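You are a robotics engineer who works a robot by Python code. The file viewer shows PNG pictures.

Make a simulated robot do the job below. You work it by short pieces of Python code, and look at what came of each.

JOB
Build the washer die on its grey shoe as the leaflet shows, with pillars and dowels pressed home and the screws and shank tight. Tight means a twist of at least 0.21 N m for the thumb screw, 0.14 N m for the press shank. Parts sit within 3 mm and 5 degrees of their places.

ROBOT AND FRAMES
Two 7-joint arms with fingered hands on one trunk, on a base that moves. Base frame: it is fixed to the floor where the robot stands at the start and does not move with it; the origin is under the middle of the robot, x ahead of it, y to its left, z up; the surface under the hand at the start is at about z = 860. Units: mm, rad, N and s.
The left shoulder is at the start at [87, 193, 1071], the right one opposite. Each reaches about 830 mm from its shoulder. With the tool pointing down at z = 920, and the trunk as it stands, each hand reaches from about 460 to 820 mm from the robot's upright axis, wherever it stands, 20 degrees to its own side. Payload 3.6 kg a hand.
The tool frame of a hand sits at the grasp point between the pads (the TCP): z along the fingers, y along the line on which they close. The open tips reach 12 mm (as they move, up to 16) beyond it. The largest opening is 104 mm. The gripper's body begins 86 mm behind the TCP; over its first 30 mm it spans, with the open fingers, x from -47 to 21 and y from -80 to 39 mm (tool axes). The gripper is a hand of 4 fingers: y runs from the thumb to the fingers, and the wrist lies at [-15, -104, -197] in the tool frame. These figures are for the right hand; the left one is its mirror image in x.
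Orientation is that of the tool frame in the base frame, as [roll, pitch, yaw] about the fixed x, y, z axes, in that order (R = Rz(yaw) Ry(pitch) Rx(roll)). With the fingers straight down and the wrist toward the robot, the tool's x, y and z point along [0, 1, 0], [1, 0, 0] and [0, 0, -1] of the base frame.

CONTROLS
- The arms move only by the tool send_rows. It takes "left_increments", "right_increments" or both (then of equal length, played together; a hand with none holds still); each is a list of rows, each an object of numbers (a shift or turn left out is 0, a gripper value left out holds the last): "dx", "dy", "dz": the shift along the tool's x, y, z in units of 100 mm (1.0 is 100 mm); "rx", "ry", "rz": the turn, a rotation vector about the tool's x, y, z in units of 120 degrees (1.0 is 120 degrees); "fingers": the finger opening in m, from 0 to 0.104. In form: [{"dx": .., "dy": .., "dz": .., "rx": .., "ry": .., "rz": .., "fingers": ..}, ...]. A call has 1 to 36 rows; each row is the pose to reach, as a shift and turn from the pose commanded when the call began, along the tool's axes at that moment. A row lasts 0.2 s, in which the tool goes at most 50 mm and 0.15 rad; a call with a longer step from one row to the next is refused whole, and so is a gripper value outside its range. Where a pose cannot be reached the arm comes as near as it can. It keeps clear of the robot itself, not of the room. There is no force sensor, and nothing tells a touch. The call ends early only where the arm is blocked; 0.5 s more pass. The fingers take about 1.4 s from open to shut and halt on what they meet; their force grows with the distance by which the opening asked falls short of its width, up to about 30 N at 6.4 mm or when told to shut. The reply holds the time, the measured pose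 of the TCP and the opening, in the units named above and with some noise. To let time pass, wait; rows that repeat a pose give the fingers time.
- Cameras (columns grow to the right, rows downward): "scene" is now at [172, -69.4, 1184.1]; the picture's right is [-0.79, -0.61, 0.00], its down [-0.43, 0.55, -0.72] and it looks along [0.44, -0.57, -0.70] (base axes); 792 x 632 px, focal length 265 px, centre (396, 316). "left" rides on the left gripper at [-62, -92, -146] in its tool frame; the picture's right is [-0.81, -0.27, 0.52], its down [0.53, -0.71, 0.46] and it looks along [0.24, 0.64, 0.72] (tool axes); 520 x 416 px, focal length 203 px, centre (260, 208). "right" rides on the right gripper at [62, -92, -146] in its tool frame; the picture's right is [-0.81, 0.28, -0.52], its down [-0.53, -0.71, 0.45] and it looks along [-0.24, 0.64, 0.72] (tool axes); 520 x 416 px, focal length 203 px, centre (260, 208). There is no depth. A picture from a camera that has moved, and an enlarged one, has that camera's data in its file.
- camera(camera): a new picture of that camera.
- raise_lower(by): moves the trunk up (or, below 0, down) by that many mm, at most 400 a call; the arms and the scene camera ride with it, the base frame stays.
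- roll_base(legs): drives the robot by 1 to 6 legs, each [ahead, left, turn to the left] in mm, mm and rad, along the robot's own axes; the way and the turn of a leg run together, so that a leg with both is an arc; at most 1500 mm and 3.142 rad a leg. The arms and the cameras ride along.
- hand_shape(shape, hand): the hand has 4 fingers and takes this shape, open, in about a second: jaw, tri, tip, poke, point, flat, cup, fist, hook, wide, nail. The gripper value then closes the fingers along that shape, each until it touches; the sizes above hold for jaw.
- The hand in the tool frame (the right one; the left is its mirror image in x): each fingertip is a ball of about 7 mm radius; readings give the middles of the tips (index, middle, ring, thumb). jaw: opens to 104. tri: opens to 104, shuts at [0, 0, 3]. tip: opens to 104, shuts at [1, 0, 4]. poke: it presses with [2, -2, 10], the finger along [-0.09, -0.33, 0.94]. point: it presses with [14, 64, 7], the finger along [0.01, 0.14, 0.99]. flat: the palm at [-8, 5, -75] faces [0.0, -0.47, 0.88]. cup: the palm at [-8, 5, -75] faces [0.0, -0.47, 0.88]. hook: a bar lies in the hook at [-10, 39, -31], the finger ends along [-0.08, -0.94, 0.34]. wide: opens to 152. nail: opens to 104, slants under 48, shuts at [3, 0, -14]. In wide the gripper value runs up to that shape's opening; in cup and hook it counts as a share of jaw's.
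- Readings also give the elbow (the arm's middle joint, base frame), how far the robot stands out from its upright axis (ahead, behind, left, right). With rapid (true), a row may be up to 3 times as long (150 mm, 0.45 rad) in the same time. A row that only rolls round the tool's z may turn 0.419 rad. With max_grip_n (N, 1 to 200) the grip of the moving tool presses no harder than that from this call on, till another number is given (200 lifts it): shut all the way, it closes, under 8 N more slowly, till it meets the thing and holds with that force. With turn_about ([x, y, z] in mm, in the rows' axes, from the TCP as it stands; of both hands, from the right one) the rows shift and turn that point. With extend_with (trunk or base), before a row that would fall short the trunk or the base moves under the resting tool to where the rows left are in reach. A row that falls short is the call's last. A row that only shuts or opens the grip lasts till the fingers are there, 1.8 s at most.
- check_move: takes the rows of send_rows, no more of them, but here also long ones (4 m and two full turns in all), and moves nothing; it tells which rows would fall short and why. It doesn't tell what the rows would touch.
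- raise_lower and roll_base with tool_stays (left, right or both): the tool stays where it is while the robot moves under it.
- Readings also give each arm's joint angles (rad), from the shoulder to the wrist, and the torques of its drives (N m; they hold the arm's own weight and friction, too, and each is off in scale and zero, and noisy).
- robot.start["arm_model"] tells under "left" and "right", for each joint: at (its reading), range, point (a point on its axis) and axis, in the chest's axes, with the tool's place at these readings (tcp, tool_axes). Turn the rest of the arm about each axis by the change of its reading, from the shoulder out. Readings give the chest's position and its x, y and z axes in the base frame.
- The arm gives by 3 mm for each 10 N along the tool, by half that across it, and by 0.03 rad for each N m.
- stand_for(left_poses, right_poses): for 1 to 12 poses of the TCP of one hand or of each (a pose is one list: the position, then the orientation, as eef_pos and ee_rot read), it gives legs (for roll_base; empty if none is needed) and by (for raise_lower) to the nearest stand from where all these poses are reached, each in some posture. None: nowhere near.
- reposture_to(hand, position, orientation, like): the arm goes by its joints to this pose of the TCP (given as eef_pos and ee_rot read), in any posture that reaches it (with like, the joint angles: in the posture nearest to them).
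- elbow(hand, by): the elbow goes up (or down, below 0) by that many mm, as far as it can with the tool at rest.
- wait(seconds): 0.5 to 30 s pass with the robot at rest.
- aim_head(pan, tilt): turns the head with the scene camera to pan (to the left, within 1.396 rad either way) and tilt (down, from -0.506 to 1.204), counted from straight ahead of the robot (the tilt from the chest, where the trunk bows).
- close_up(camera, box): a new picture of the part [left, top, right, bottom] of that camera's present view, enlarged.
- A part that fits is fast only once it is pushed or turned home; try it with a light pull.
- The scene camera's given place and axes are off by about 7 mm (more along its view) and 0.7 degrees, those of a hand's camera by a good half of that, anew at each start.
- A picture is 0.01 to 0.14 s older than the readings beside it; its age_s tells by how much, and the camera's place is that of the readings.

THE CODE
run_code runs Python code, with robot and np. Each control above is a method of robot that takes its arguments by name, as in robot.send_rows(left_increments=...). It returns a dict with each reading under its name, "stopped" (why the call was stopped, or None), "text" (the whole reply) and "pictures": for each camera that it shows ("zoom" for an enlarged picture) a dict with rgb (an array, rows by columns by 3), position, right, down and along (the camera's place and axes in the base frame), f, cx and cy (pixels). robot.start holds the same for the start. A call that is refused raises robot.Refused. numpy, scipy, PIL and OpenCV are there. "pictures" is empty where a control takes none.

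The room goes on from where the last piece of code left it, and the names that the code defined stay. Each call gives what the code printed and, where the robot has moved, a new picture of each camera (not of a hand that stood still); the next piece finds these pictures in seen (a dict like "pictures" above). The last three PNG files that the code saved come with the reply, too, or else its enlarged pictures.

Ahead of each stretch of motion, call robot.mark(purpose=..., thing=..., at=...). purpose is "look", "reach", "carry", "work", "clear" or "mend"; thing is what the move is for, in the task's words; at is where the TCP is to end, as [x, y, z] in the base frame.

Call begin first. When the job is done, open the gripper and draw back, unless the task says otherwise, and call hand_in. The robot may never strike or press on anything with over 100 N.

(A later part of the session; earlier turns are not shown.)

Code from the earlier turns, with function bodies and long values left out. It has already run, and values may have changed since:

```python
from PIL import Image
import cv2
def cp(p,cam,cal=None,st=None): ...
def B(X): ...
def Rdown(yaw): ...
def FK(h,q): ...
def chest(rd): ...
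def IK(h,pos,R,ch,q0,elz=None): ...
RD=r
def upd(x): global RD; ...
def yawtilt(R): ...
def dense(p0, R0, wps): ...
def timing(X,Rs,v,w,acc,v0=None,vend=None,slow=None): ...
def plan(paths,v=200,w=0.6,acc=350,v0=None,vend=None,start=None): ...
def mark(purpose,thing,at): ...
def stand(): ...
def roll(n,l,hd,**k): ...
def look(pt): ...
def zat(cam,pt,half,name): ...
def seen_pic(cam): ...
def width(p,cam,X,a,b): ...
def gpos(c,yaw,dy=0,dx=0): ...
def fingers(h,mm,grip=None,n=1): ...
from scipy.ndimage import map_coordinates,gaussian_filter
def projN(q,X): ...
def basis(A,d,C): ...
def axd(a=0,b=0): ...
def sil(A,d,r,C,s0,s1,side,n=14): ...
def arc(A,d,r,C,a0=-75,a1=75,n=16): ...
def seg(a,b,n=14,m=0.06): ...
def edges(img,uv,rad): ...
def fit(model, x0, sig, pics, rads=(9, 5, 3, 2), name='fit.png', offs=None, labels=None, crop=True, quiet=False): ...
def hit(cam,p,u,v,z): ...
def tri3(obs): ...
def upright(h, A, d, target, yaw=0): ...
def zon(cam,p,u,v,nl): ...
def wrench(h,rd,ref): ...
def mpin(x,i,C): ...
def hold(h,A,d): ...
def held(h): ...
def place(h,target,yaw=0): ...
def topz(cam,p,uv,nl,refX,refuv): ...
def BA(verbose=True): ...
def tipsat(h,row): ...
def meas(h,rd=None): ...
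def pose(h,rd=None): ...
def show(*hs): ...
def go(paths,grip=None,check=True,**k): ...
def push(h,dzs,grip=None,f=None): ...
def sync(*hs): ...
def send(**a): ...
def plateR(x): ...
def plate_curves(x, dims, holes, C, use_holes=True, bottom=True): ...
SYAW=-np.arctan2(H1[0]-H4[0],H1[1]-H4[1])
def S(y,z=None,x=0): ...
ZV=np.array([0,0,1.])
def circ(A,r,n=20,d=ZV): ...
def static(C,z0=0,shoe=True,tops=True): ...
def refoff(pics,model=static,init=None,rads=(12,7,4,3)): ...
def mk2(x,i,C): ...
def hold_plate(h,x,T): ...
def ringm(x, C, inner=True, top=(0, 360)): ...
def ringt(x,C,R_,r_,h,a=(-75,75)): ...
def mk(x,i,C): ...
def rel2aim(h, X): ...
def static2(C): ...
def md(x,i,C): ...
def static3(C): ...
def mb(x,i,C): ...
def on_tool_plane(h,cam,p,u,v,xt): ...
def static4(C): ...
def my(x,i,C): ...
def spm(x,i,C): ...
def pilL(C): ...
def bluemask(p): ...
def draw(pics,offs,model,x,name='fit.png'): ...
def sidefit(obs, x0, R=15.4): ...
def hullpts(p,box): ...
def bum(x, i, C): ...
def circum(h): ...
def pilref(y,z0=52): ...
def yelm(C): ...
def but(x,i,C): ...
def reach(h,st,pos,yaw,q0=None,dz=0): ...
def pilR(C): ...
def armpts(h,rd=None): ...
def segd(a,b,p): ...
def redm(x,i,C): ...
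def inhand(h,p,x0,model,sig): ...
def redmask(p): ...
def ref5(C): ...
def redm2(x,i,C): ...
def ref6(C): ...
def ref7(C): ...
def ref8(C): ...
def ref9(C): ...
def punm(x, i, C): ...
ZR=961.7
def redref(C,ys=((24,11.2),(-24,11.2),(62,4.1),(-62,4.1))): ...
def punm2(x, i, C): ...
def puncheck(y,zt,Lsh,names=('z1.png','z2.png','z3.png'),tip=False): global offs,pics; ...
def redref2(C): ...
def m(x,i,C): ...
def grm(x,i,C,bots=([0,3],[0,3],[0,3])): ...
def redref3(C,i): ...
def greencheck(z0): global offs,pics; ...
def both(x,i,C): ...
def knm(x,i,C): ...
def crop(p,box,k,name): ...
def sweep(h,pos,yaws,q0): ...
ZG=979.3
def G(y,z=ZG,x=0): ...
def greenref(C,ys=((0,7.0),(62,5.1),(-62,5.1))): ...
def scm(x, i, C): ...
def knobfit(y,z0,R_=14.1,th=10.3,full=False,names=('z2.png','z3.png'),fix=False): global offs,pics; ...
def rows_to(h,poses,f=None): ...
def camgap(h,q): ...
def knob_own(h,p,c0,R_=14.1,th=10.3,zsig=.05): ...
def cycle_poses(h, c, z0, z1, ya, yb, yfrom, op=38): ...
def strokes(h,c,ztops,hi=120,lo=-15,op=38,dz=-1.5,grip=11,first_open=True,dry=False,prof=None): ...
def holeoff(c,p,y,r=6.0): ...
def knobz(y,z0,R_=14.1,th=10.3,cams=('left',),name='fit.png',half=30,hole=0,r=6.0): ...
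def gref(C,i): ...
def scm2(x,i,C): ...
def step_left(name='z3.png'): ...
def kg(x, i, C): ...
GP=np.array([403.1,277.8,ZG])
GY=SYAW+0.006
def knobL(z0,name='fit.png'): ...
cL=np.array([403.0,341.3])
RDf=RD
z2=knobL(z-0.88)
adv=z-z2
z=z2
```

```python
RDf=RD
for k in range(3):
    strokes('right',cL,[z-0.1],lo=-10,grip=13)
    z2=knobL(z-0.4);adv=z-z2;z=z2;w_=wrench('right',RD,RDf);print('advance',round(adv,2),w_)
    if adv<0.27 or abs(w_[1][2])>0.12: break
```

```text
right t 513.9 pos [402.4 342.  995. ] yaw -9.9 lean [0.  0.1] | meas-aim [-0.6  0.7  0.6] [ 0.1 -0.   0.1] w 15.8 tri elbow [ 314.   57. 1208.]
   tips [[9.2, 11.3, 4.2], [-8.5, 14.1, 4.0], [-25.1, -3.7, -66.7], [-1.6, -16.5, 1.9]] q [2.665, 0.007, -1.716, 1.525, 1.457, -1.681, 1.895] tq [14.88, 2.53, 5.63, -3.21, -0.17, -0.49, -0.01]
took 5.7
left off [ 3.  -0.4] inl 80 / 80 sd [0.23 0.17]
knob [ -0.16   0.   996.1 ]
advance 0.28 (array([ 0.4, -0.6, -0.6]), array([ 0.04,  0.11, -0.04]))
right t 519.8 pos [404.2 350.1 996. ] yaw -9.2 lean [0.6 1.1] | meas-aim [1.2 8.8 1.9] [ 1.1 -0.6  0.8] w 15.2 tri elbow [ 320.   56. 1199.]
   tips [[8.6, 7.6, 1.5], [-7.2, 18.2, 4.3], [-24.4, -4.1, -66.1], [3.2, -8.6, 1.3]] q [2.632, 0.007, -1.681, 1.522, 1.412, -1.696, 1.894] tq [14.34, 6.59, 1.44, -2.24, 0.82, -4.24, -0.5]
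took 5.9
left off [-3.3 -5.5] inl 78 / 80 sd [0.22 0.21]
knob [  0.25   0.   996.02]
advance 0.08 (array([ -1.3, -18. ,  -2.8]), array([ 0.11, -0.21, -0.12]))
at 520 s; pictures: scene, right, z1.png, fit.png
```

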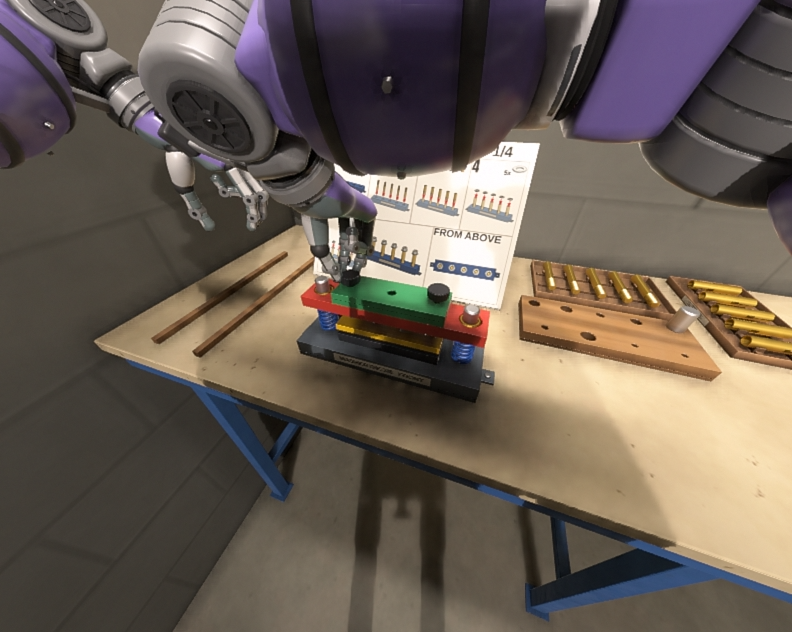

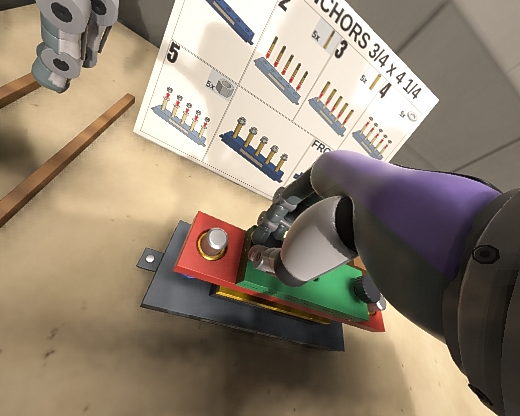

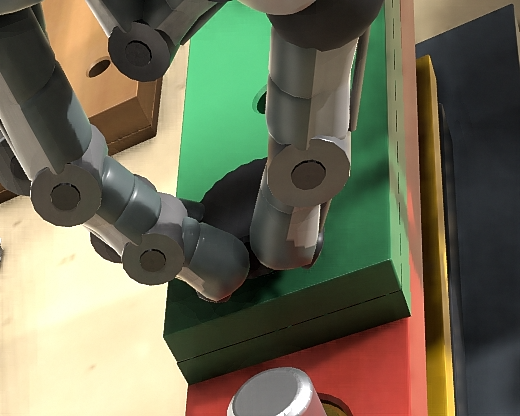

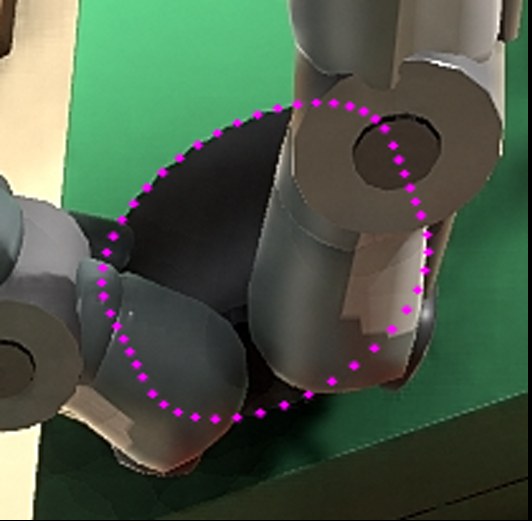

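```python
fingers('right',42)
p0,R0=pose('right');c=np.array([403.5,341.5,994.3])
ys=[-2,22,46,70,88,96,90];poses=[(c,Rdown(y)) for y in ys]
send(right_increments=rows_to('right',poses));show('right')
Z1=zat('right',[*cL,996],55,'z1.png');xo=knob_own('right',Z1,[*cL,996.0]);step_left('z3.png');Z2=zat('scene',G(55,985),30,'z2.png')
RDo=RD
```

```text
right t 521.4 pos [401.1 341.2 994.4] yaw -9.8 lean [0.  0.1] | meas-aim [-1.9 -0.1  0.3] [ 0.1 -0.   0.2] w 42.9 tri elbow [ 321.   56. 1200.]
   tips [[8.4, 27.5, 3.7], [-8.0, 28.0, 4.1], [-24.5, -7.0, -56.7], [-0.3, -30.0, 2.3]] q [2.63, 0.012, -1.681, 1.527, 1.422, -1.712, 1.894] tq [14.89, 2.54, 5.77, -3.44, -0.61, -0.17, -0.01]
right t 523.3 pos [402.6 343.  995.7] yaw 90.1 lean [-0.1  0.1] | meas-aim [-0.9  1.5  1.4] [0.1 0.1 0.1] w 42.4 tri elbow [ 366.  -37. 1122.]
   tips [[8.4, 27.5, 3.7], [-8.0, 28.0, 4.1], [-24.5, -7.0, -56.7], [-0.3, -30.0, 2.3]] q [2.339, 0.34, -1.4, 1.515, 1.782, -1.159, -0.099] tq [17.44, 0.89, 6.84, -0.97, 0.0, 0.68, 0.05]
knob [405.4 340.1 996. ] in tool [-2.7 -2.9 -0.3] vs aim [406.2 338.6 994.6]
px per mm in the crop 33.4
at 523 s; pictures: scene, right, fit.png, z3.png, z2.png
```

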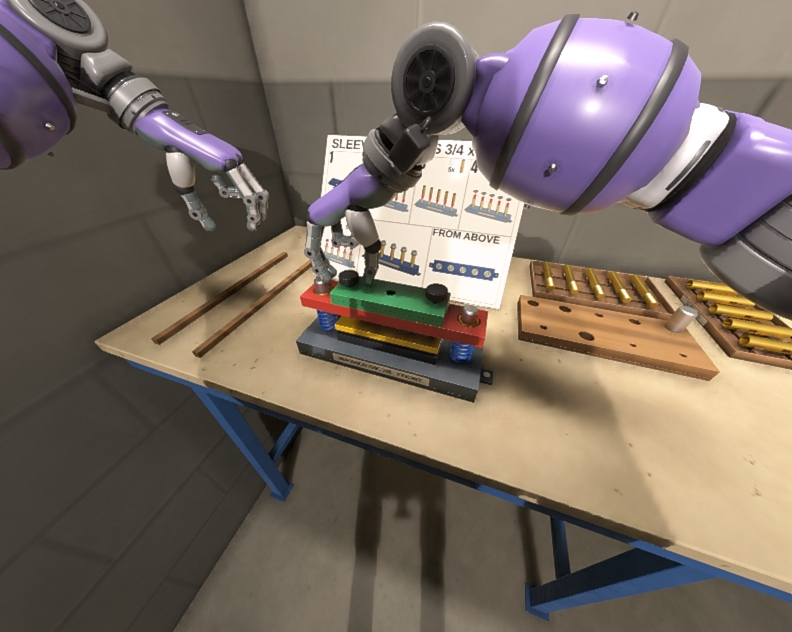

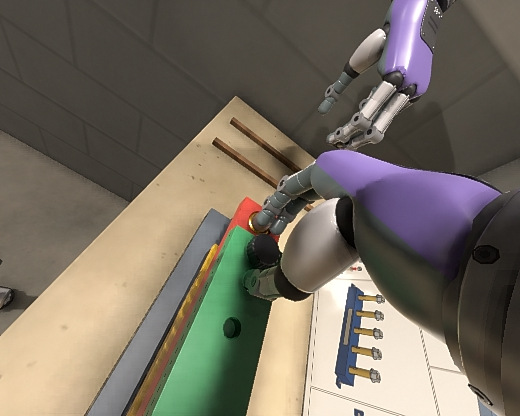

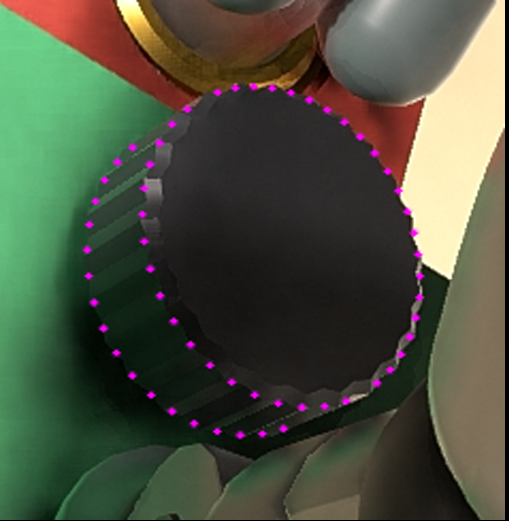

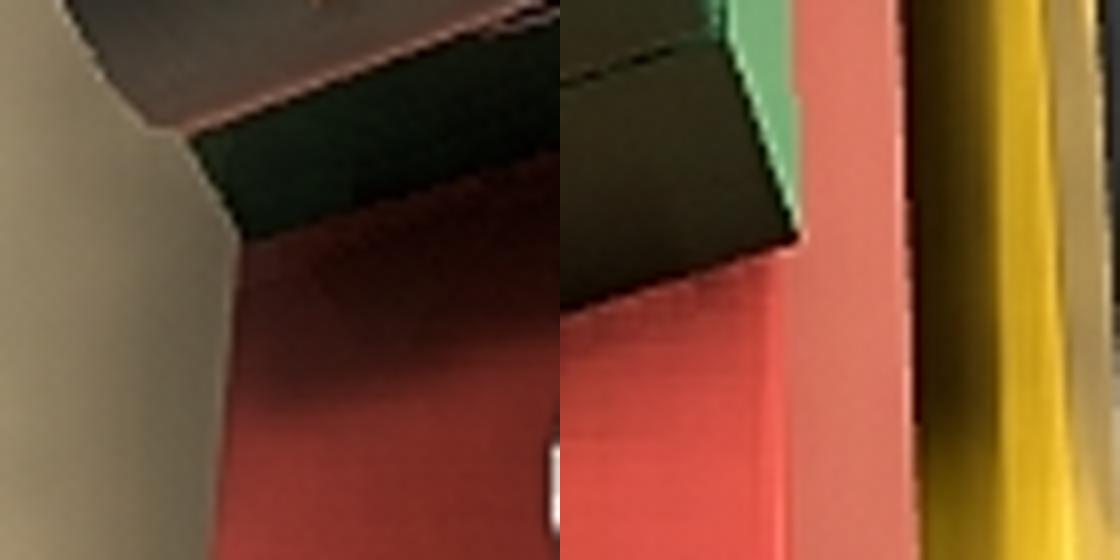

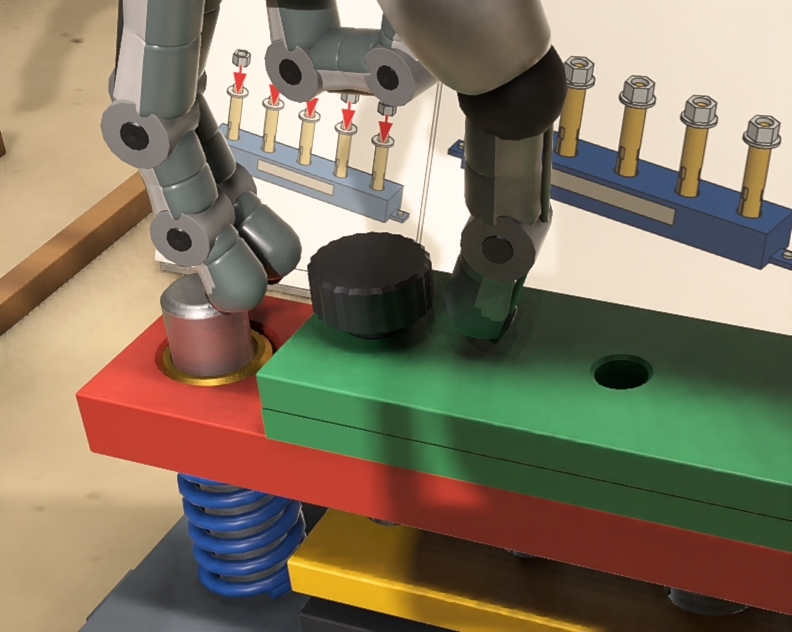

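```python
def avg(rds,h='right'):
    r=dict(rds[-1]);r[h+'_joint torques']=np.mean([x[h+'_joint torques'] for x in rds],0);return r
def twist(h,rd,ref,c=None,pm=4.):
    q=rd[h+'_joint angles'];p,R,pts,ax=FK(h,q);cc,Rc=chest(rd)
    J=np.array([np.r_[np.cross(a,(p-o)/1000),a] for a,o in zip(ax,pts)])@np.kron(np.eye(2),Rc.T)
    dt=np.array(rd[h+'_joint torques'])-np.array(ref[h+'_joint torques'])-(grav(h,rd)-grav(h,ref));w=1/np.array([.6,.6,.3,.25,.09,.07,.04])
    A=np.vstack([J*w[:,None],np.diag([0,0,0,pm,pm,0.2])]);F=np.linalg.lstsq(A,np.r_[dt*w,np.zeros(6)],rcond=None)[0]
    sd=np.sqrt(np.diag(np.linalg.inv(A.T@A)))
    return np.round(B(F[:3]),1),np.round(B(F[3:]),2),round(sd[5],2)
# gravity model of the hand and forearm from free readings
FREERD=[]
def gravrows(h,rd):
    q=rd[h+'_joint angles'];p,R,pts,ax=FK(h,q);cc,Rc=chest(rd);g=Rc.T@np.array([0,0,9.81]);rows=[]
    for j in range(7):
        t=lambda x: ax[j]@np.cross(x/1000,g)
        r=[t(p-pts[j]),t(R[:,0]*100),t(R[:,1]*100),t(R[:,2]*100),t(pts[5]-pts[j])*(j<4),t(pts[3]-pts[j])*(j<3)]+[float(j==k) for k in range(7)];rows.append(r)
    return np.array(rows)
log=[([2.339,0.34,-1.4,1.515,1.782,-1.159,-0.099],[17.44,0.89,6.84,-0.97,0.0,0.68,0.05]),([2.63,0.012,-1.681,1.527,1.422,-1.712,1.894],[14.89,2.54,5.77,-3.44,-0.61,-0.17,-0.01]),
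([2.264,0.209,-1.274,1.213,2.005,-1.431,-0.77],[18.52,0.14,6.03,-0.17,0.38,0.44,0.05]),([2.313,0.206,-1.339,1.176,2.079,-1.412,-0.798],[18.28,0.39,6.3,-0.7,0.5,0.38,0.02]),
([2.34,0.18,-1.306,1.133,2.07,-1.461,-0.787],[18.41,0.87,6.43,-0.53,0.49,0.51,0.06]),([2.358,1.513,-1.539,1.806,1.484,-1.15,0.239],[8.34,-1.71,6.88,-0.69,-0.17,0.68,0.05]),
([2.672,0.398,-1.669,1.958,1.442,-1.763,1.967],[14.13,1.11,5.93,-3.31,-0.6,-0.15,-0.01]),([2.283,0.386,-1.216,1.25,2.217,-1.834,-1.239],[18.01,-0.07,6.17,-0.65,0.67,0.07,-0.01]),
([2.208,1.407,-1.395,1.899,1.379,-1.176,0.45],[10.28,0.2,7.23,-0.9,-0.16,0.52,-0.02]),([2.314,1.218,-1.208,1.88,1.883,-1.386,-0.148],[11.71,-1.63,6.2,-1.85,0.08,0.51,0.0]),
([2.423,0.553,-1.485,2.03,1.258,-1.4,1.185],[13.95,-0.66,6.2,-2.04,-0.34,0.2,-0.02]),([2.306,1.258,-1.47,1.937,1.323,-1.241,0.635],[12.02,-1.61,7.27,-0.96,-0.28,0.43,0.06]),
([2.337,1.091,-1.508,1.934,1.258,-1.274,0.812],[12.96,-0.84,6.95,-0.86,-0.46,0.46,0.07]),([2.454,0.279,-1.571,1.888,1.22,-1.744,1.836],[15.4,0.83,6.39,-2.2,-0.62,-0.15,0.01]),
([2.372,0.475,-1.454,1.871,1.335,-1.25,0.874],[15.07,0.12,6.21,-1.85,-0.38,0.31,-0.05]),([2.274,1.098,-1.525,1.946,1.199,-1.223,0.836],[12.91,-0.27,7.13,-0.91,-0.47,0.47,0.05]),
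([2.142,1.419,-1.421,1.908,1.337,-1.094,0.463],[9.75,0.9,7.01,-0.93,-0.28,0.63,-0.03]),([2.292,1.527,-1.569,1.815,1.456,-1.058,0.244],[8.16,-0.98,7.27,-0.37,-0.18,0.68,0.06]),
([2.239,1.264,-1.491,1.951,1.258,-1.176,0.672],[11.42,0.01,7.1,-0.76,-0.4,0.56,0.05])]
w=1/np.array([.6,.6,.3,.25,.09,.07,.04]);A=[];b=[]
for q,tq in log:
    r=dict(RD);r['right_joint angles']=q;A.append(gravrows('right',r)*w[:,None]);b.append(np.array(tq)*w)
GM=np.linalg.lstsq(np.vstack(A+[np.eye(13)*0.05]),np.concatenate(b+[np.zeros(13)]),rcond=None)[0]
print(np.round(GM,2),'residual sd',np.round(np.std([(a@GM-bb)/w for a,bb in zip(A,b)],0),3))
def grav(h,rd): return gravrows(h,rd)@GM
def twist(h,rd,pm=5.):
    q=rd[h+'_joint angles'];p,R,pts,ax=FK(h,q);cc,Rc=chest(rd)
    J=np.array([np.r_[np.cross(a,(p-o)/1000),a] for a,o in zip(ax,pts)])@np.kron(np.eye(2),Rc.T)
    dt=np.array(rd[h+'_joint torques'])-grav(h,rd);w=1/np.array([.7,.8,.35,.3,.09,.07,.04])
    A=np.vstack([J*w[:,None],np.diag([0,0,0,pm,pm,0.2])]);F=np.linalg.lstsq(A,np.r_[dt*w,np.zeros(6)],rcond=None)[0]
    sd=np.sqrt(np.diag(np.linalg.inv(A.T@A)))
    return np.round(B(F[:3]),1),np.round(B(F[3:]),2),round(sd[5],2)
o=[]
for q,tq in log+[([2.632,0.007,-1.681,1.522,1.412,-1.696,1.894],[14.34,6.59,1.44,-2.24,0.82,-4.24,-0.5]),([2.665,0.007,-1.716,1.525,1.457,-1.681,1.895],[14.88,2.53,5.63,-3.21,-0.17,-0.49,-0.01])]:
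    r=dict(RD);r['right_joint angles']=q;r['right_joint torques']=tq;o.append(twist('right',r))
print([x[1][2] for x in o],o[0][2],o[-2])
```

```text
[-1.06  0.2   1.74 -2.19  3.22  2.73 -0.01  0.2  -0.79 -0.48 -0.    0.01  0.01] residual sd [0.352 0.423 0.236 0.204 0.079 0.059 0.03 ]
[np.float64(-0.1), np.float64(-0.0), np.float64(-0.04), np.float64(0.02), np.float64(-0.06), np.float64(-0.03), np.float64(0.06), np.float64(0.09), np.float64(0.09), np.float64(0.05), np.float64(0.02), np.float64(-0.07), np.float64(-0.1), np.float64(-0.02), np.float64(0.02), np.float64(-0.03), np.float64(0.1), np.float64(-0.08), np.float64(-0.03), np.float64(-0.27), np.float64(-0.11)] 0.1 (array([ -2.5, -18. ,  -1.8]), array([-0.08, -0.07, -0.27]), np.float64(0.11))
at 523 s; pictures: none, as the robot has not moved
```

```python
c=np.array([406.2,339.4,993.4])
mark('work','thumb screw, left, tighten',c)
send(right_increments=rows_to('right',[(c,Rdown(90))]*2,[None,0]),max_grip_n=24);show('right');print(twist('right',RD))
K=[zat('scene',G(60,990),20,'z1.png')];Kr=[zat('right',[*cL,996],50,'z3.png')]
def tstep(d,c=None):
    p,R=pose('right');y=yawtilt(R)[0];pos=B(p) if c is None else c
    send(right_increments=rows_to('right',[(pos,Rdown(y-d/2)),(pos,Rdown(y-d))]))
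    pm,Rm=meas('right');print('yaw',round(y-d),'lag %.2f'%(yawtilt(Rm)[0]-(y-d)),'off',np.round(B(pm)-pos,1),twist('right',RD)[:2],RD['right_gripper_width'],[RD['right_fingertips'][i][:2] for i in (0,1,3)])
tstep(8);tstep(8)
K.append(zat('scene',G(60,990),20,'z2.png'));Kr.append(zat('right',[*cL,996],50,'z3.png'))
```

```text
right t 525.1 pos [406.9 338.8 992.4] yaw 90.0 lean [-0.2  0. ] | meas-aim [ 0.7 -0.6 -1. ] [ 0.   0.2 -0. ] w 21.4 tri elbow [ 366.  -39. 1119.]
   tips [[8.0, 18.2, 4.5], [-9.0, 17.3, 3.1], [-24.6, -6.9, -60.1], [-0.1, -16.6, 2.2]] q [2.334, 0.349, -1.398, 1.517, 1.78, -1.161, -0.106] tq [17.64, 0.49, 7.34, -1.36, 0.19, 0.59, 0.06]
(array([-0.2, -0.6,  1.1]), array([-0.01,  0.03, -0.  ]), np.float64(0.1))
yaw 82 lag 0.17 off [ 0.2 -0.5 -0.8] (array([2.4, 1.5, 2.5]), array([-0.05, -0.08, -0.17])) 19.8 [[9.4, 16.5], [-8.1, 15.9], [-2.6, -16.8]]
yaw 74 lag 0.33 off [-1.3  1.1 -0. ] (array([2.6, 0.8, 3.1]), array([-0.07,  0.08, -0.21])) 18.2 [[9.9, 16.1], [-8.1, 15.9], [-3.1, -17.0]]
at 527 s; pictures: scene, right, z1.png, z2.png, z3.png
```

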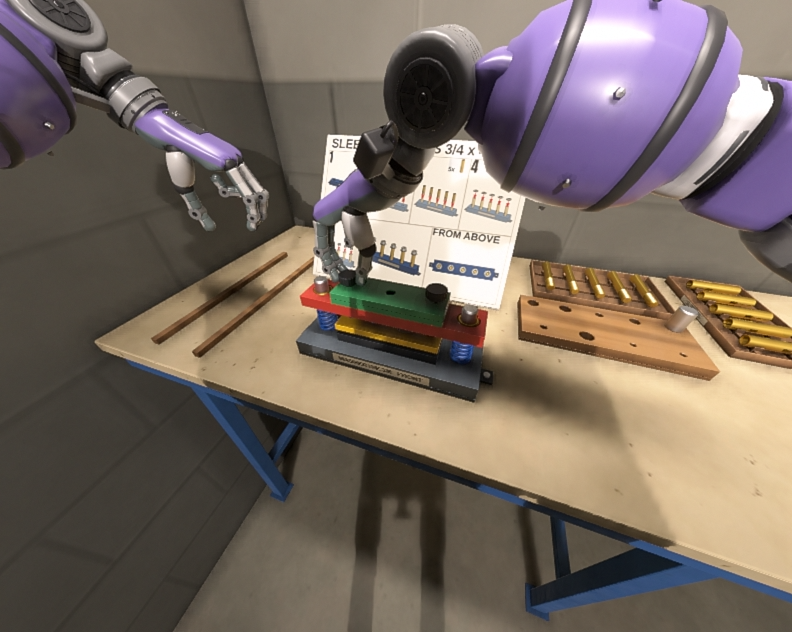

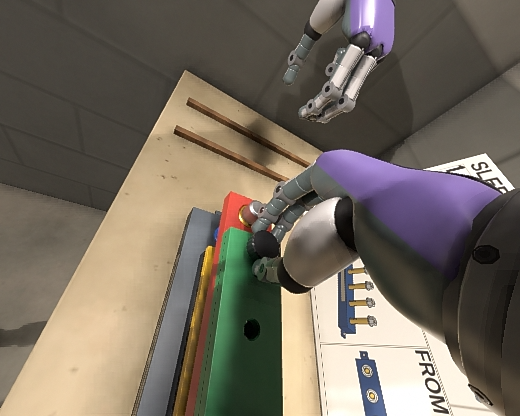

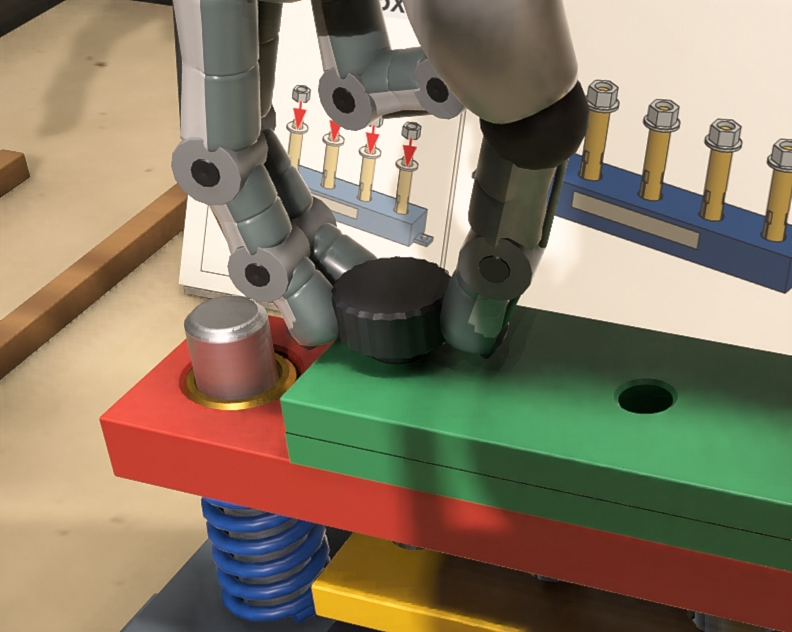

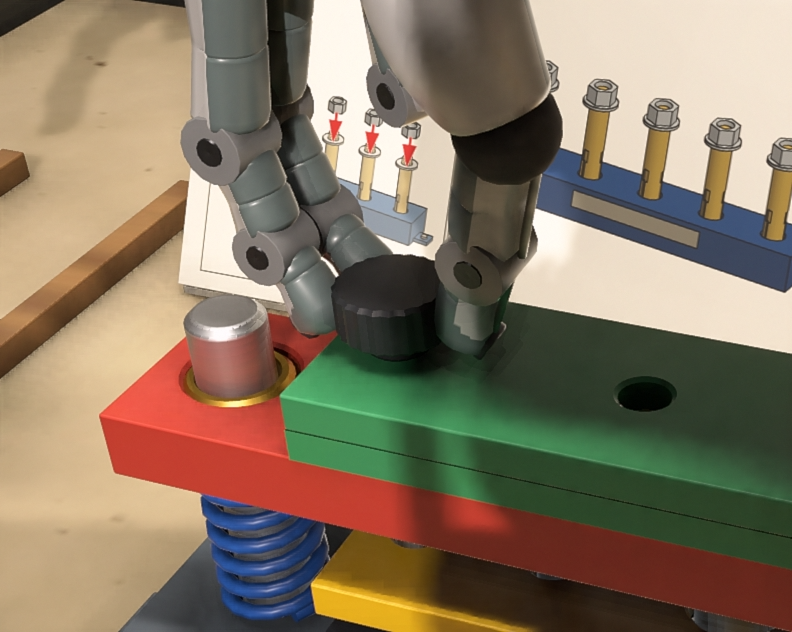

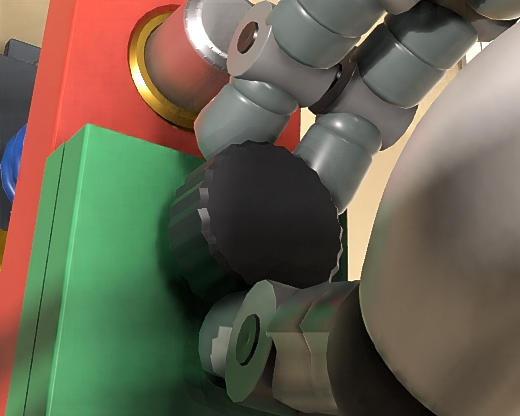

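```python
from scipy.ndimage import map_coordinates
def knurl(p,y,z0=996.,cam='scene',a=(-55,35),N=None,show_=False):
    def m(x,i,C):
        T=np.array(x[:3]);return [arc(T-[0,0,.4],ZV,14.1,C,110,250,22),arc(T-[0,0,10.3],ZV,14.1,C,-70,50,18),arc(T-[0,0,.6],ZV,14.1,C,-70,40,18)]
    x=fit(m,G(y,z0),[3,3,.05],[(cam,p)],rads=(14,10,7,5,3,2),quiet=True,name=None)
    q=cp(p,cam);C=B(q['position']);a0=np.arctan2(*(C-x)[1::-1]);an=a0+np.radians(np.arange(a[0],a[1],0.5))
    im=np.log(p['rgb'].astype(float).mean(2)+8);rows=[]
    for dz,r in [(0.0,13.2),(0.3,13.6),(0.6,13.9)]+[(d,14.) for d in np.arange(1.2,9,.6)]:
        uv=projN(q,x+np.c_[r*np.cos(an),r*np.sin(an),-dz+0*an]);rows.append(map_coordinates(im,[uv[:,1]-.5,uv[:,0]-.5],order=1))
    rows=np.array(rows);prof=rows[:3].mean(0);prof=prof-gaussian_filter(prof,25);win=np.hanning(len(an))
    side=rows[3:].mean(0);side=side-gaussian_filter(side,25)
    if N is None: return {n:round(abs((prof*win*np.exp(-1j*n*an)).sum()),1) for n in range(14,30,2)},rows
    return [round(-np.degrees(np.angle((pr*win*np.exp(-1j*N*an)).sum()))/N,1) for pr in (prof,side)]
s0,r0=knurl(K[0],62);s1,r1=knurl(K[1],62);print(s0,s1)
im=np.vstack([r0,r1]);im=((im-im.min())/(np.ptp(im))*255).astype(np.uint8);Image.fromarray(cv2.resize(im,None,fx=5,fy=8)).save('z1.png')
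for n in (18,20,24): print(n,knurl(K[0],62,N=n),knurl(K[1],62,N=n))
```

```text
{14: np.float64(3.5), 16: np.float64(5.4), 18: np.float64(6.6), 20: np.float64(5.5), 22: np.float64(2.0), 24: np.float64(3.0), 26: np.float64(5.6), 28: np.float64(5.4)} {14: np.float64(4.9), 16: np.float64(5.8), 18: np.float64(6.0), 20: np.float64(4.7), 22: np.float64(1.6), 24: np.float64(2.2), 26: np.float64(4.9), 28: np.float64(5.3)}
18 [np.float64(-6.6), np.float64(-5.2)] [np.float64(-6.4), np.float64(-6.0)]
20 [np.float64(-4.0), np.float64(-2.4)] [np.float64(-3.8), np.float64(-2.8)]
24 [np.float64(-6.0), np.float64(5.7)] [np.float64(7.0), np.float64(4.8)]
at 527 s; pictures: z1.png
```

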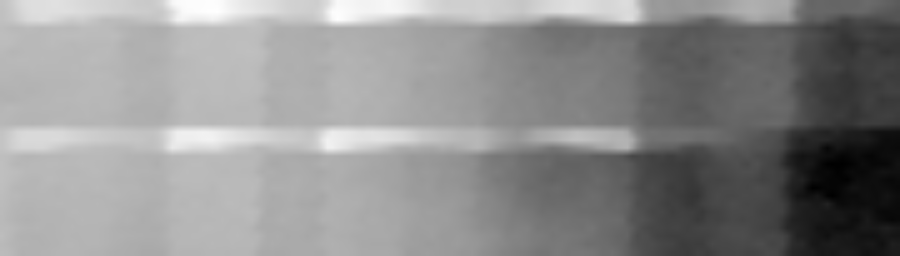

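```python
fingers('right',0,grip=40);print(twist('right',RD)[:2])
for k in range(3):
    tstep(6);K.append(zat('scene',G(60,990),20,'z2.png'));print('knurl phase',knurl(K[-1],62,N=24))
    if np.linalg.norm(B(meas('right')[0]-pose('right')[0]))>3.5: break
Kr.append(zat('right',[*cL,996],50,'z3.png'))
im=np.vstack([knurl(k_,62)[1] for k_ in K]);im=((im-im.min())/(np.ptp(im))*255).astype(np.uint8);Image.fromarray(cv2.resize(im,None,fx=5,fy=6)).save('z1.png')
```

```text
right t 527.6 pos [405.1 339.9 992.9] yaw 74.3 lean [-0.1  0.1] | meas-aim [-1.1  0.5 -0.5] [0.1 0.1 0.3] w 17.2 tri elbow [ 363.  -50. 1138.]
   tips [[10.6, 15.0, 3.6], [-7.2, 15.8, 3.0], [-24.4, -3.7, -65.8], [-3.3, -17.2, 2.0]] q [2.414, 0.372, -1.487, 1.63, 1.632, -1.1, 0.291] tq [17.72, 0.42, 8.46, -2.95, -0.29, 1.0, 0.17]
(array([1.1, 0.7, 3.3]), array([-0.05,  0.1 , -0.1 ]))
yaw 68 lag 0.60 off [-0.7  0.1 -0.5] (array([-0.5,  0.4,  3. ]), array([ 0.02,  0.03, -0.29])) 16.6 [[10.6, 15.0], [-7.2, 15.7], [-3.3, -17.2]]
knurl phase [np.float64(3.8), np.float64(1.9)]
yaw 62 lag 0.47 off [ 0.6 -2.2  0.6] (array([-1.6,  1. ,  2.7]), array([-0.02, -0.13, -0.56])) 16.4 [[8.3, 16.8], [-7.2, 15.7], [-1.4, -17.5]]
knurl phase [np.float64(-0.4), np.float64(-3.1)]
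yaw 56 lag 0.51 off [ 0.6 -2.7  0.6] (array([-1.9,  3.3,  2.6]), array([-0.04,  0.02, -0.36])) 16.5 [[9.0, 16.8], [-11.3, 12.7], [-3.9, -17.3]]
knurl phase [np.float64(-4.0), np.float64(-5.6)]
at 531 s; pictures: scene, right, z2.png, z3.png, z1.png
```

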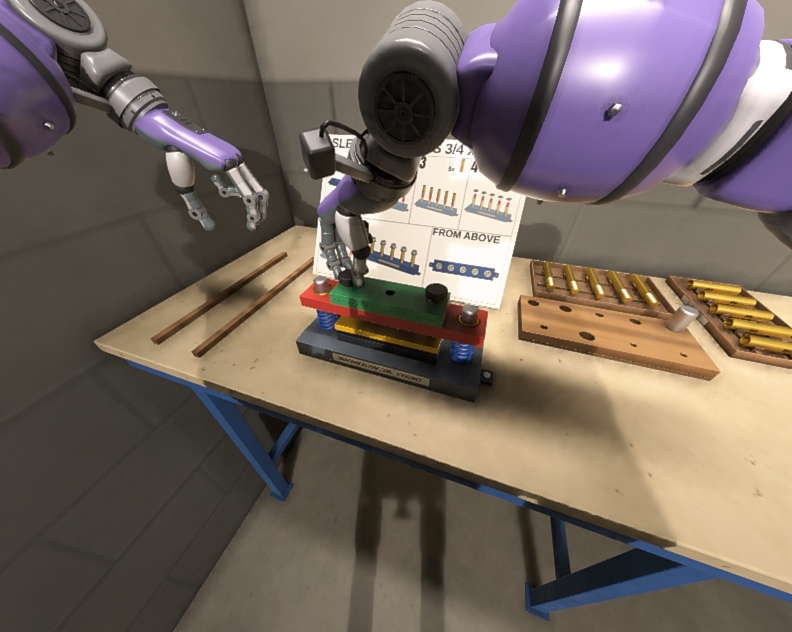

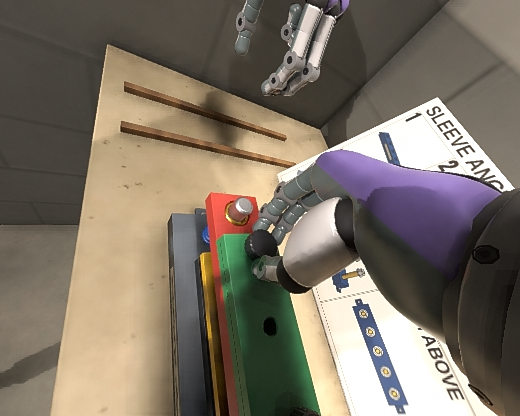

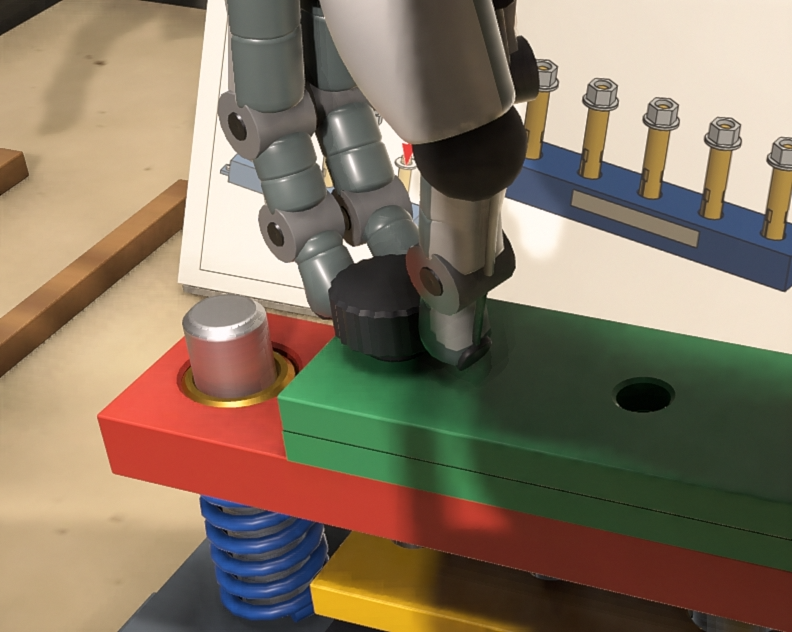

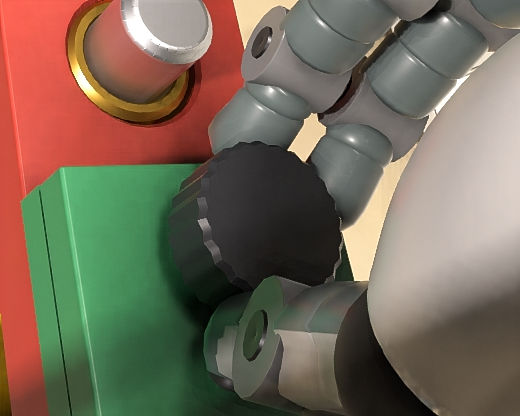

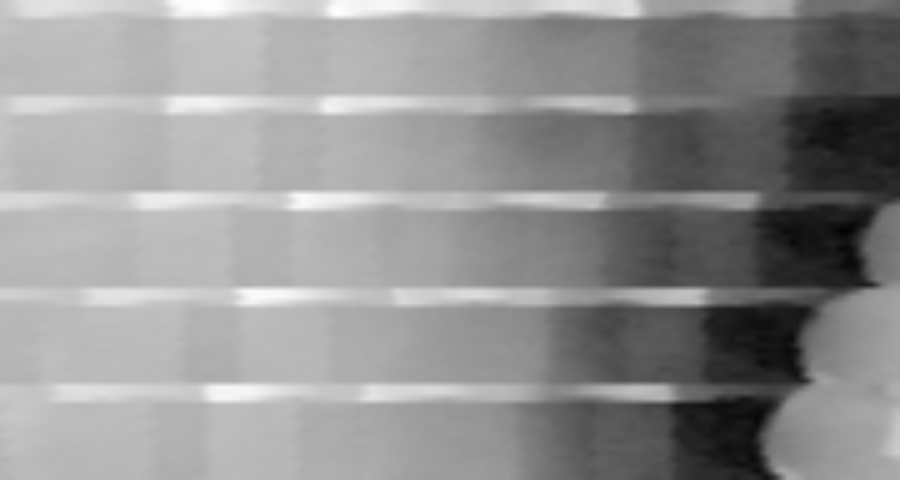

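```python
tstep(6);K.append(zat('scene',G(60,990),20,'z2.png'));print('knurl phase',knurl(K[-1],62,N=24))
pa=B(pose('right')[0])
mark('clear','thumb screw, left',[*pa[:2],1015])
fingers('right',42)
cR=np.array([404.0,215.3])
mark('reach','thumb screw, right',[*cR,997.5])
go({'right':[([*pa[:2],1022],55,42,14),([*cR,1022],115,42,14),([*cR,997.5],120,40,0)]},v=160,w=0.7)
Z1=zat('right',[*cR,999],55,'z1.png');xo=knob_own('right',Z1,[*cR,999.0]);Z2=zat('scene',G(0,985),65,'z2.png');Z3=zat('left',G(0,985),50,'z3.png')
```

```text
yaw 50 lag 0.03 off [ 3.4 -6.4 -0.5] (array([-5.1, 14.3,  2. ]), array([-0.03, -0.16, -0.31])) 16.2 [[1.7, 17.2], [-10.3, 3.3], [2.4, -14.1]]
knurl phase [np.float64(-1.7), np.float64(-4.4)]
right t 533.8 pos [406.4 338.9 991.7] yaw 50.0 lean [-0.   0.2] | meas-aim [ 0.2 -0.5 -1.7] [ 0.2  0.  -0. ] w 43.0 tri elbow [ 351.  -38. 1164.]
   tips [[7.9, 28.4, 3.6], [-9.4, 27.2, 4.6], [-24.9, -6.8, -56.6], [0.2, -28.8, 2.5]] q [2.508, 0.335, -1.583, 1.73, 1.412, -1.176, 0.887] tq [15.61, 1.36, 6.72, -2.3, -0.48, 0.47, 0.06]
right t 536.7 pos [404.  215.8 998.1] yaw 120.0 lean [-0.1  0.2] | meas-aim [0.  0.5 0.6] [0.2 0.1 0. ] w 40.3 tri elbow [ 361. -118. 1094.]
   tips [[8.2, 26.9, 4.3], [-9.5, 26.8, 4.2], [-24.9, -6.8, -56.6], [-0.5, -28.2, 3.2]] q [2.236, 0.593, -1.253, 1.566, 2.089, -1.466, -0.775] tq [16.59, 0.36, 6.67, -0.55, 0.46, 0.34, 0.0]
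knob [404.9 218.2 999. ] in tool [-1.9  1.6 -0.9] vs aim [404.9 217.7 998.4]
at 537 s; pictures: scene, right, fit.png, z2.png, z3.png
```

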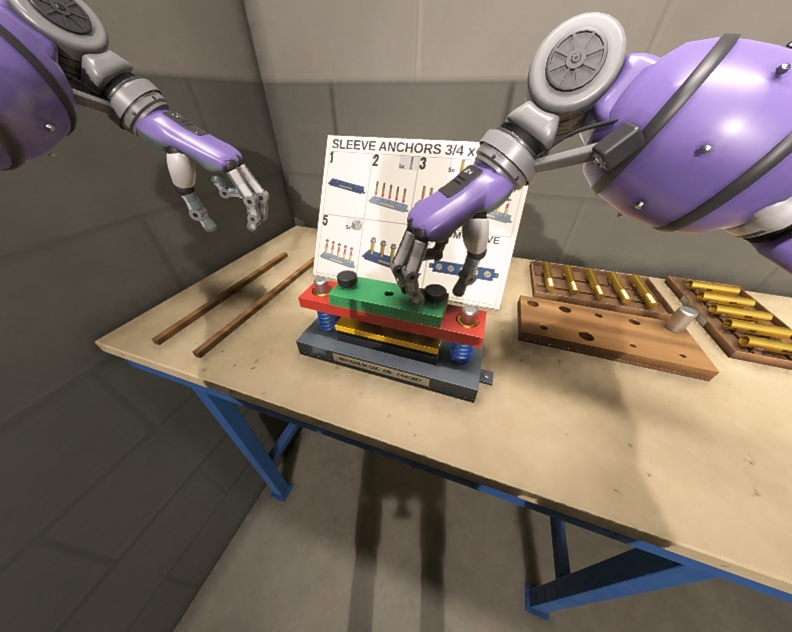

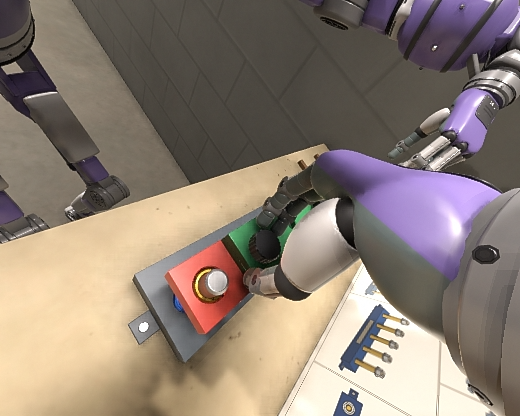

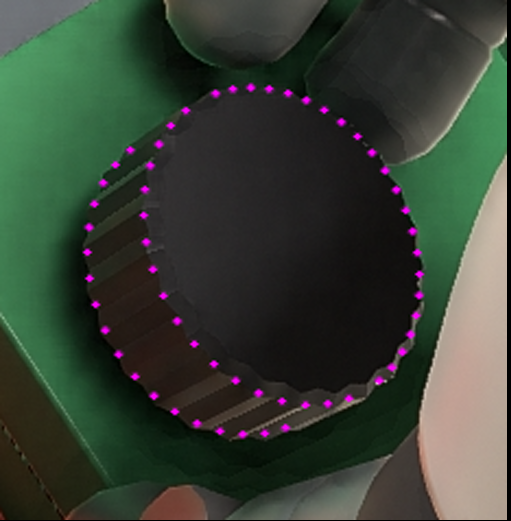

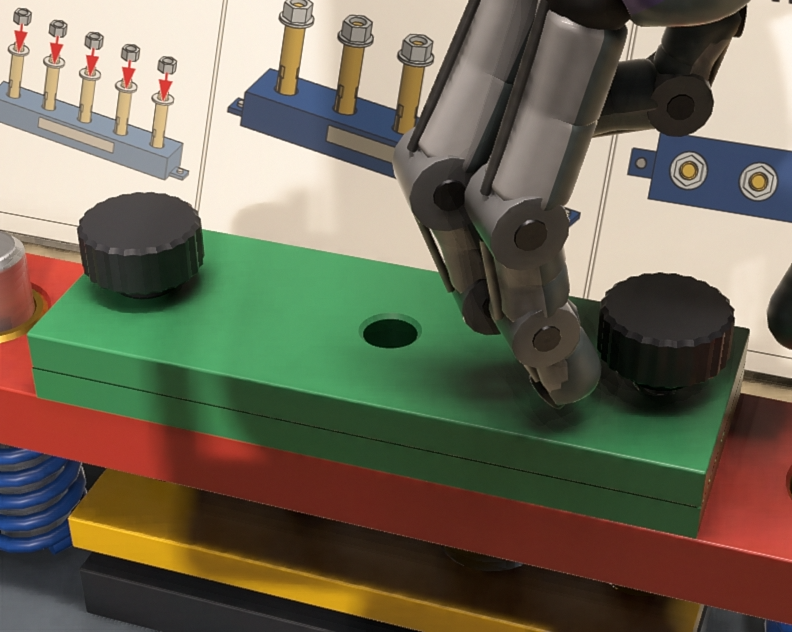

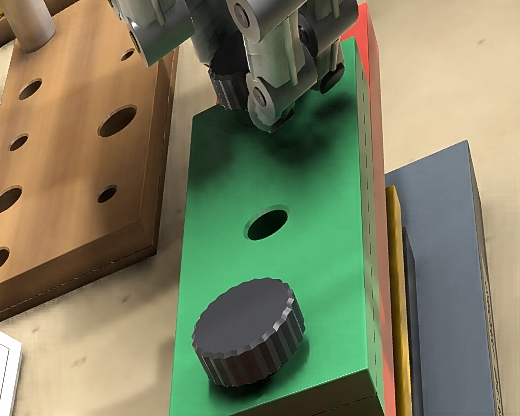

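```python
K.append(zat('scene',G(60,990),20,'z2.png'));print([knurl(k_,62,N=24) for k_ in K])
im=np.vstack([knurl(k_,62)[1] for k_ in K]);im=((im-im.min())/(np.ptp(im))*255).astype(np.uint8);Image.fromarray(cv2.resize(im,None,fx=5,fy=5)).save('z1.png')
```

```text
[[np.float64(-6.0), np.float64(5.7)], [np.float64(7.0), np.float64(4.8)], [np.float64(3.8), np.float64(1.9)], [np.float64(-0.4), np.float64(-3.1)], [np.float64(-4.0), np.float64(-5.6)], [np.float64(-1.7), np.float64(-4.4)], [np.float64(-0.4), np.float64(2.5)]]
at 537 s; pictures: z2.png, z1.png
```

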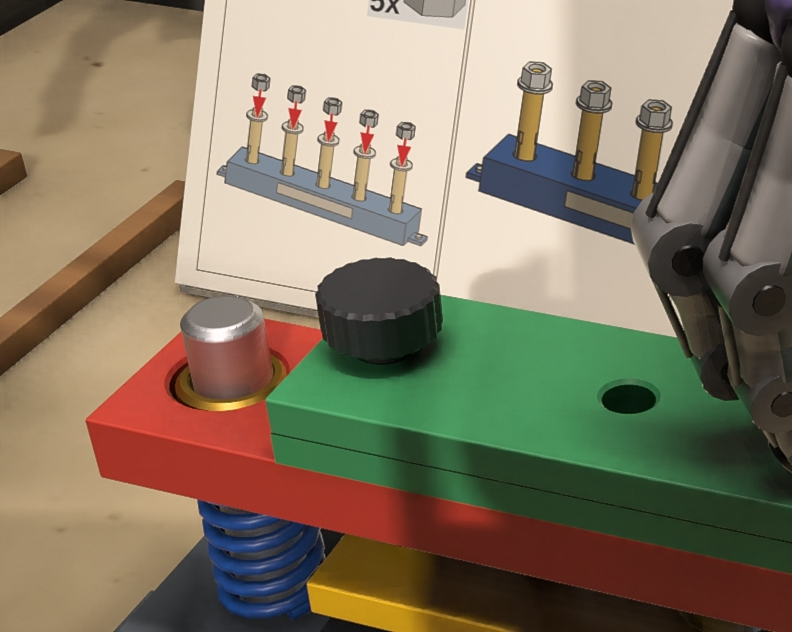

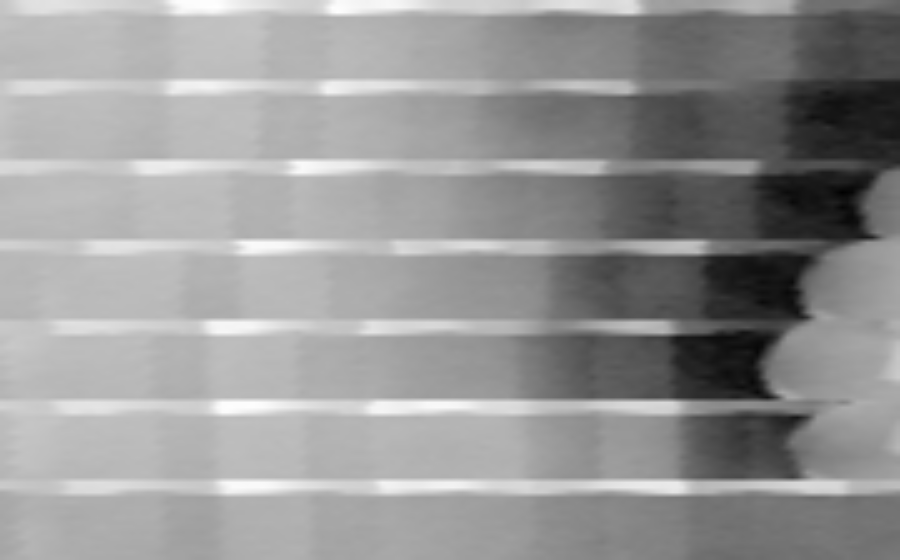

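```python
def two(x,i,C):
    Rr=plateR([0,0,0,x[3],x[6],x[7]]);f=lambda a,b,z=0: np.array(x[:3])+Rr@np.array([a,b,z]);d=Rr[:,2];o=[]
    for y,hh in ((62,x[4]),(-62,x[5])):
        T=f(x[8] if y>0 else x[9],y+x[10],hh);o+=[arc(T-d*.4,d,14.1,C,95,265,22),arc(T-d*10.3,d,14.1,C,-80,80,18),arc(T-d*.7,d,14.1,C,-80,80,18)]
    return o+[circ(f(0,0),7.0,24),seg(f(-28,-78.1),f(-28,78.1),36),seg(f(-28,78.1),f(-5,78.1),10),seg(f(-28,-78.1),f(5,-78.1),10),seg(f(28,-5),f(28,45),16),seg(f(-28,-78.1,-17.45),f(-28,78.1,-17.45),36)]
def twofit(hR,name='fit.png'):
    Z2=zat('scene',G(0,985),65,'z2.png')
    x=fit(two,[GP[0],GP[1]+1,ZG+.8,GY,16.7,hR,0,0,0,0,0],[3,2,2,.02,2,2,.002,.002,.2,.2,.5],[('scene',Z2)],rads=(12,8,5,3,2),name=name,quiet=True)
    print(np.round(x,2),'right above left',round(x[5]-x[4],2));return x
x=twofit(19.7)
```

```text
[402.05 279.25 980.85   0.01  17.16  19.69   0.     0.     0.2    0.    -0.62] right above left 2.52
at 537 s; pictures: z2.png, fit.png
```

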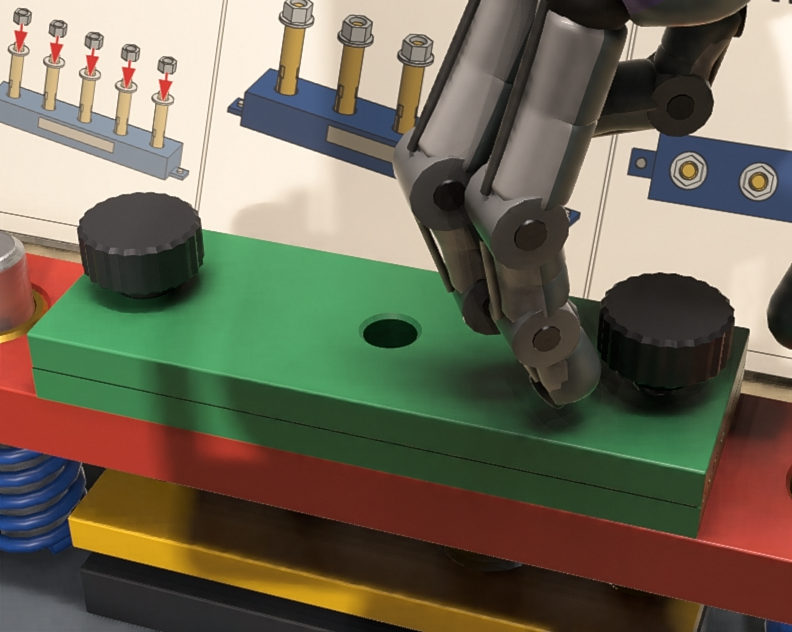

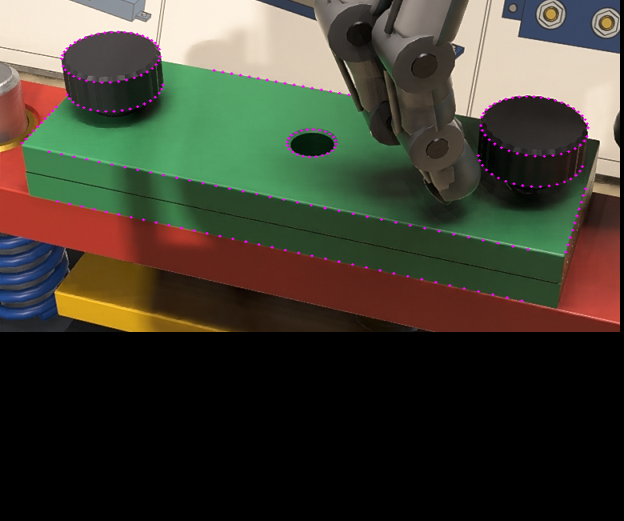

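```python
cR=np.array([404.2,217.2])
mark('work','thumb screw, right',[*cR,995])
poses=[(np.array([*cR,997.3]),Rdown(120))]*2+[(np.array([*cR,997.3]),Rdown(y)) for y in (112,89,66,43,20,-2)]+[(np.array([*cR,996.9]),Rdown(-10))]
send(right_increments=rows_to('right',poses,[None,0]+[None]*7),max_grip_n=10);show('right')
strokes('right',cR,[998.4,998.0],lo=-10,grip=10);print(twist('right',RD)[:2])
if np.linalg.norm(B(meas('right')[0]-pose('right')[0])[:2])<3.5:
    strokes('right',cR,[997.5,997.1],lo=-10,grip=10);print(twist('right',RD)[:2])
Z3=zat('left',G(-40,990),30,'z3.png')
```

```text
right t 539.8 pos [402.9 217.7 996.1] yaw -10.0 lean [ 0.1 -0.1] | meas-aim [-1.3  0.5 -0.8] [-0.1 -0.1 -0. ] w 20.9 tri elbow [ 340.  -64. 1195.]
   tips [[9.5, 16.9, 3.8], [-9.3, 16.1, 4.3], [-24.8, -4.5, -65.5], [-0.2, -20.2, 3.6]] q [2.627, 0.41, -1.625, 1.969, 1.403, -1.784, 1.93] tq [14.98, 2.09, 4.9, -3.46, -0.78, -1.02, -0.03]
right t 550.7 pos [403.2 216.8 997.1] yaw -10.3 lean [0.2 0.2] | meas-aim [-1.  -0.4  1. ] [ 0.2 -0.2 -0.3] w 20.4 tri elbow [ 334.  -65. 1206.]
   tips [[9.3, 17.1, 3.4], [-9.3, 16.1, 4.3], [-24.8, -4.5, -65.5], [0.1, -19.2, 3.4]] q [2.677, 0.408, -1.679, 1.974, 1.433, -1.735, 1.948] tq [14.58, 1.3, 5.49, -3.98, -1.01, -0.86, 0.04]
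took 10.9
(array([ 2.1, -1.9,  1.6]), array([-0.06,  0.  , -0.09]))
right t 561.8 pos [404.5 218.2 995. ] yaw -10.1 lean [ 0.2 -0. ] | meas-aim [ 0.3  1.  -0.2] [-0.  -0.2 -0.1] w 20.4 tri elbow [ 337.  -65. 1199.]
   tips [[8.3, 16.4, 3.6], [-9.4, 17.0, 3.5], [-25.4, -4.4, -66.0], [0.1, -19.2, 3.4]] q [2.656, 0.407, -1.663, 1.972, 1.419, -1.752, 1.944] tq [14.72, 1.59, 4.71, -3.43, -0.76, -1.1, -0.03]
took 11.1
(array([ 1.7, -3.5,  0.1]), array([-0.04, -0.05, -0.05]))
at 562 s; pictures: scene, right, z3.png
```

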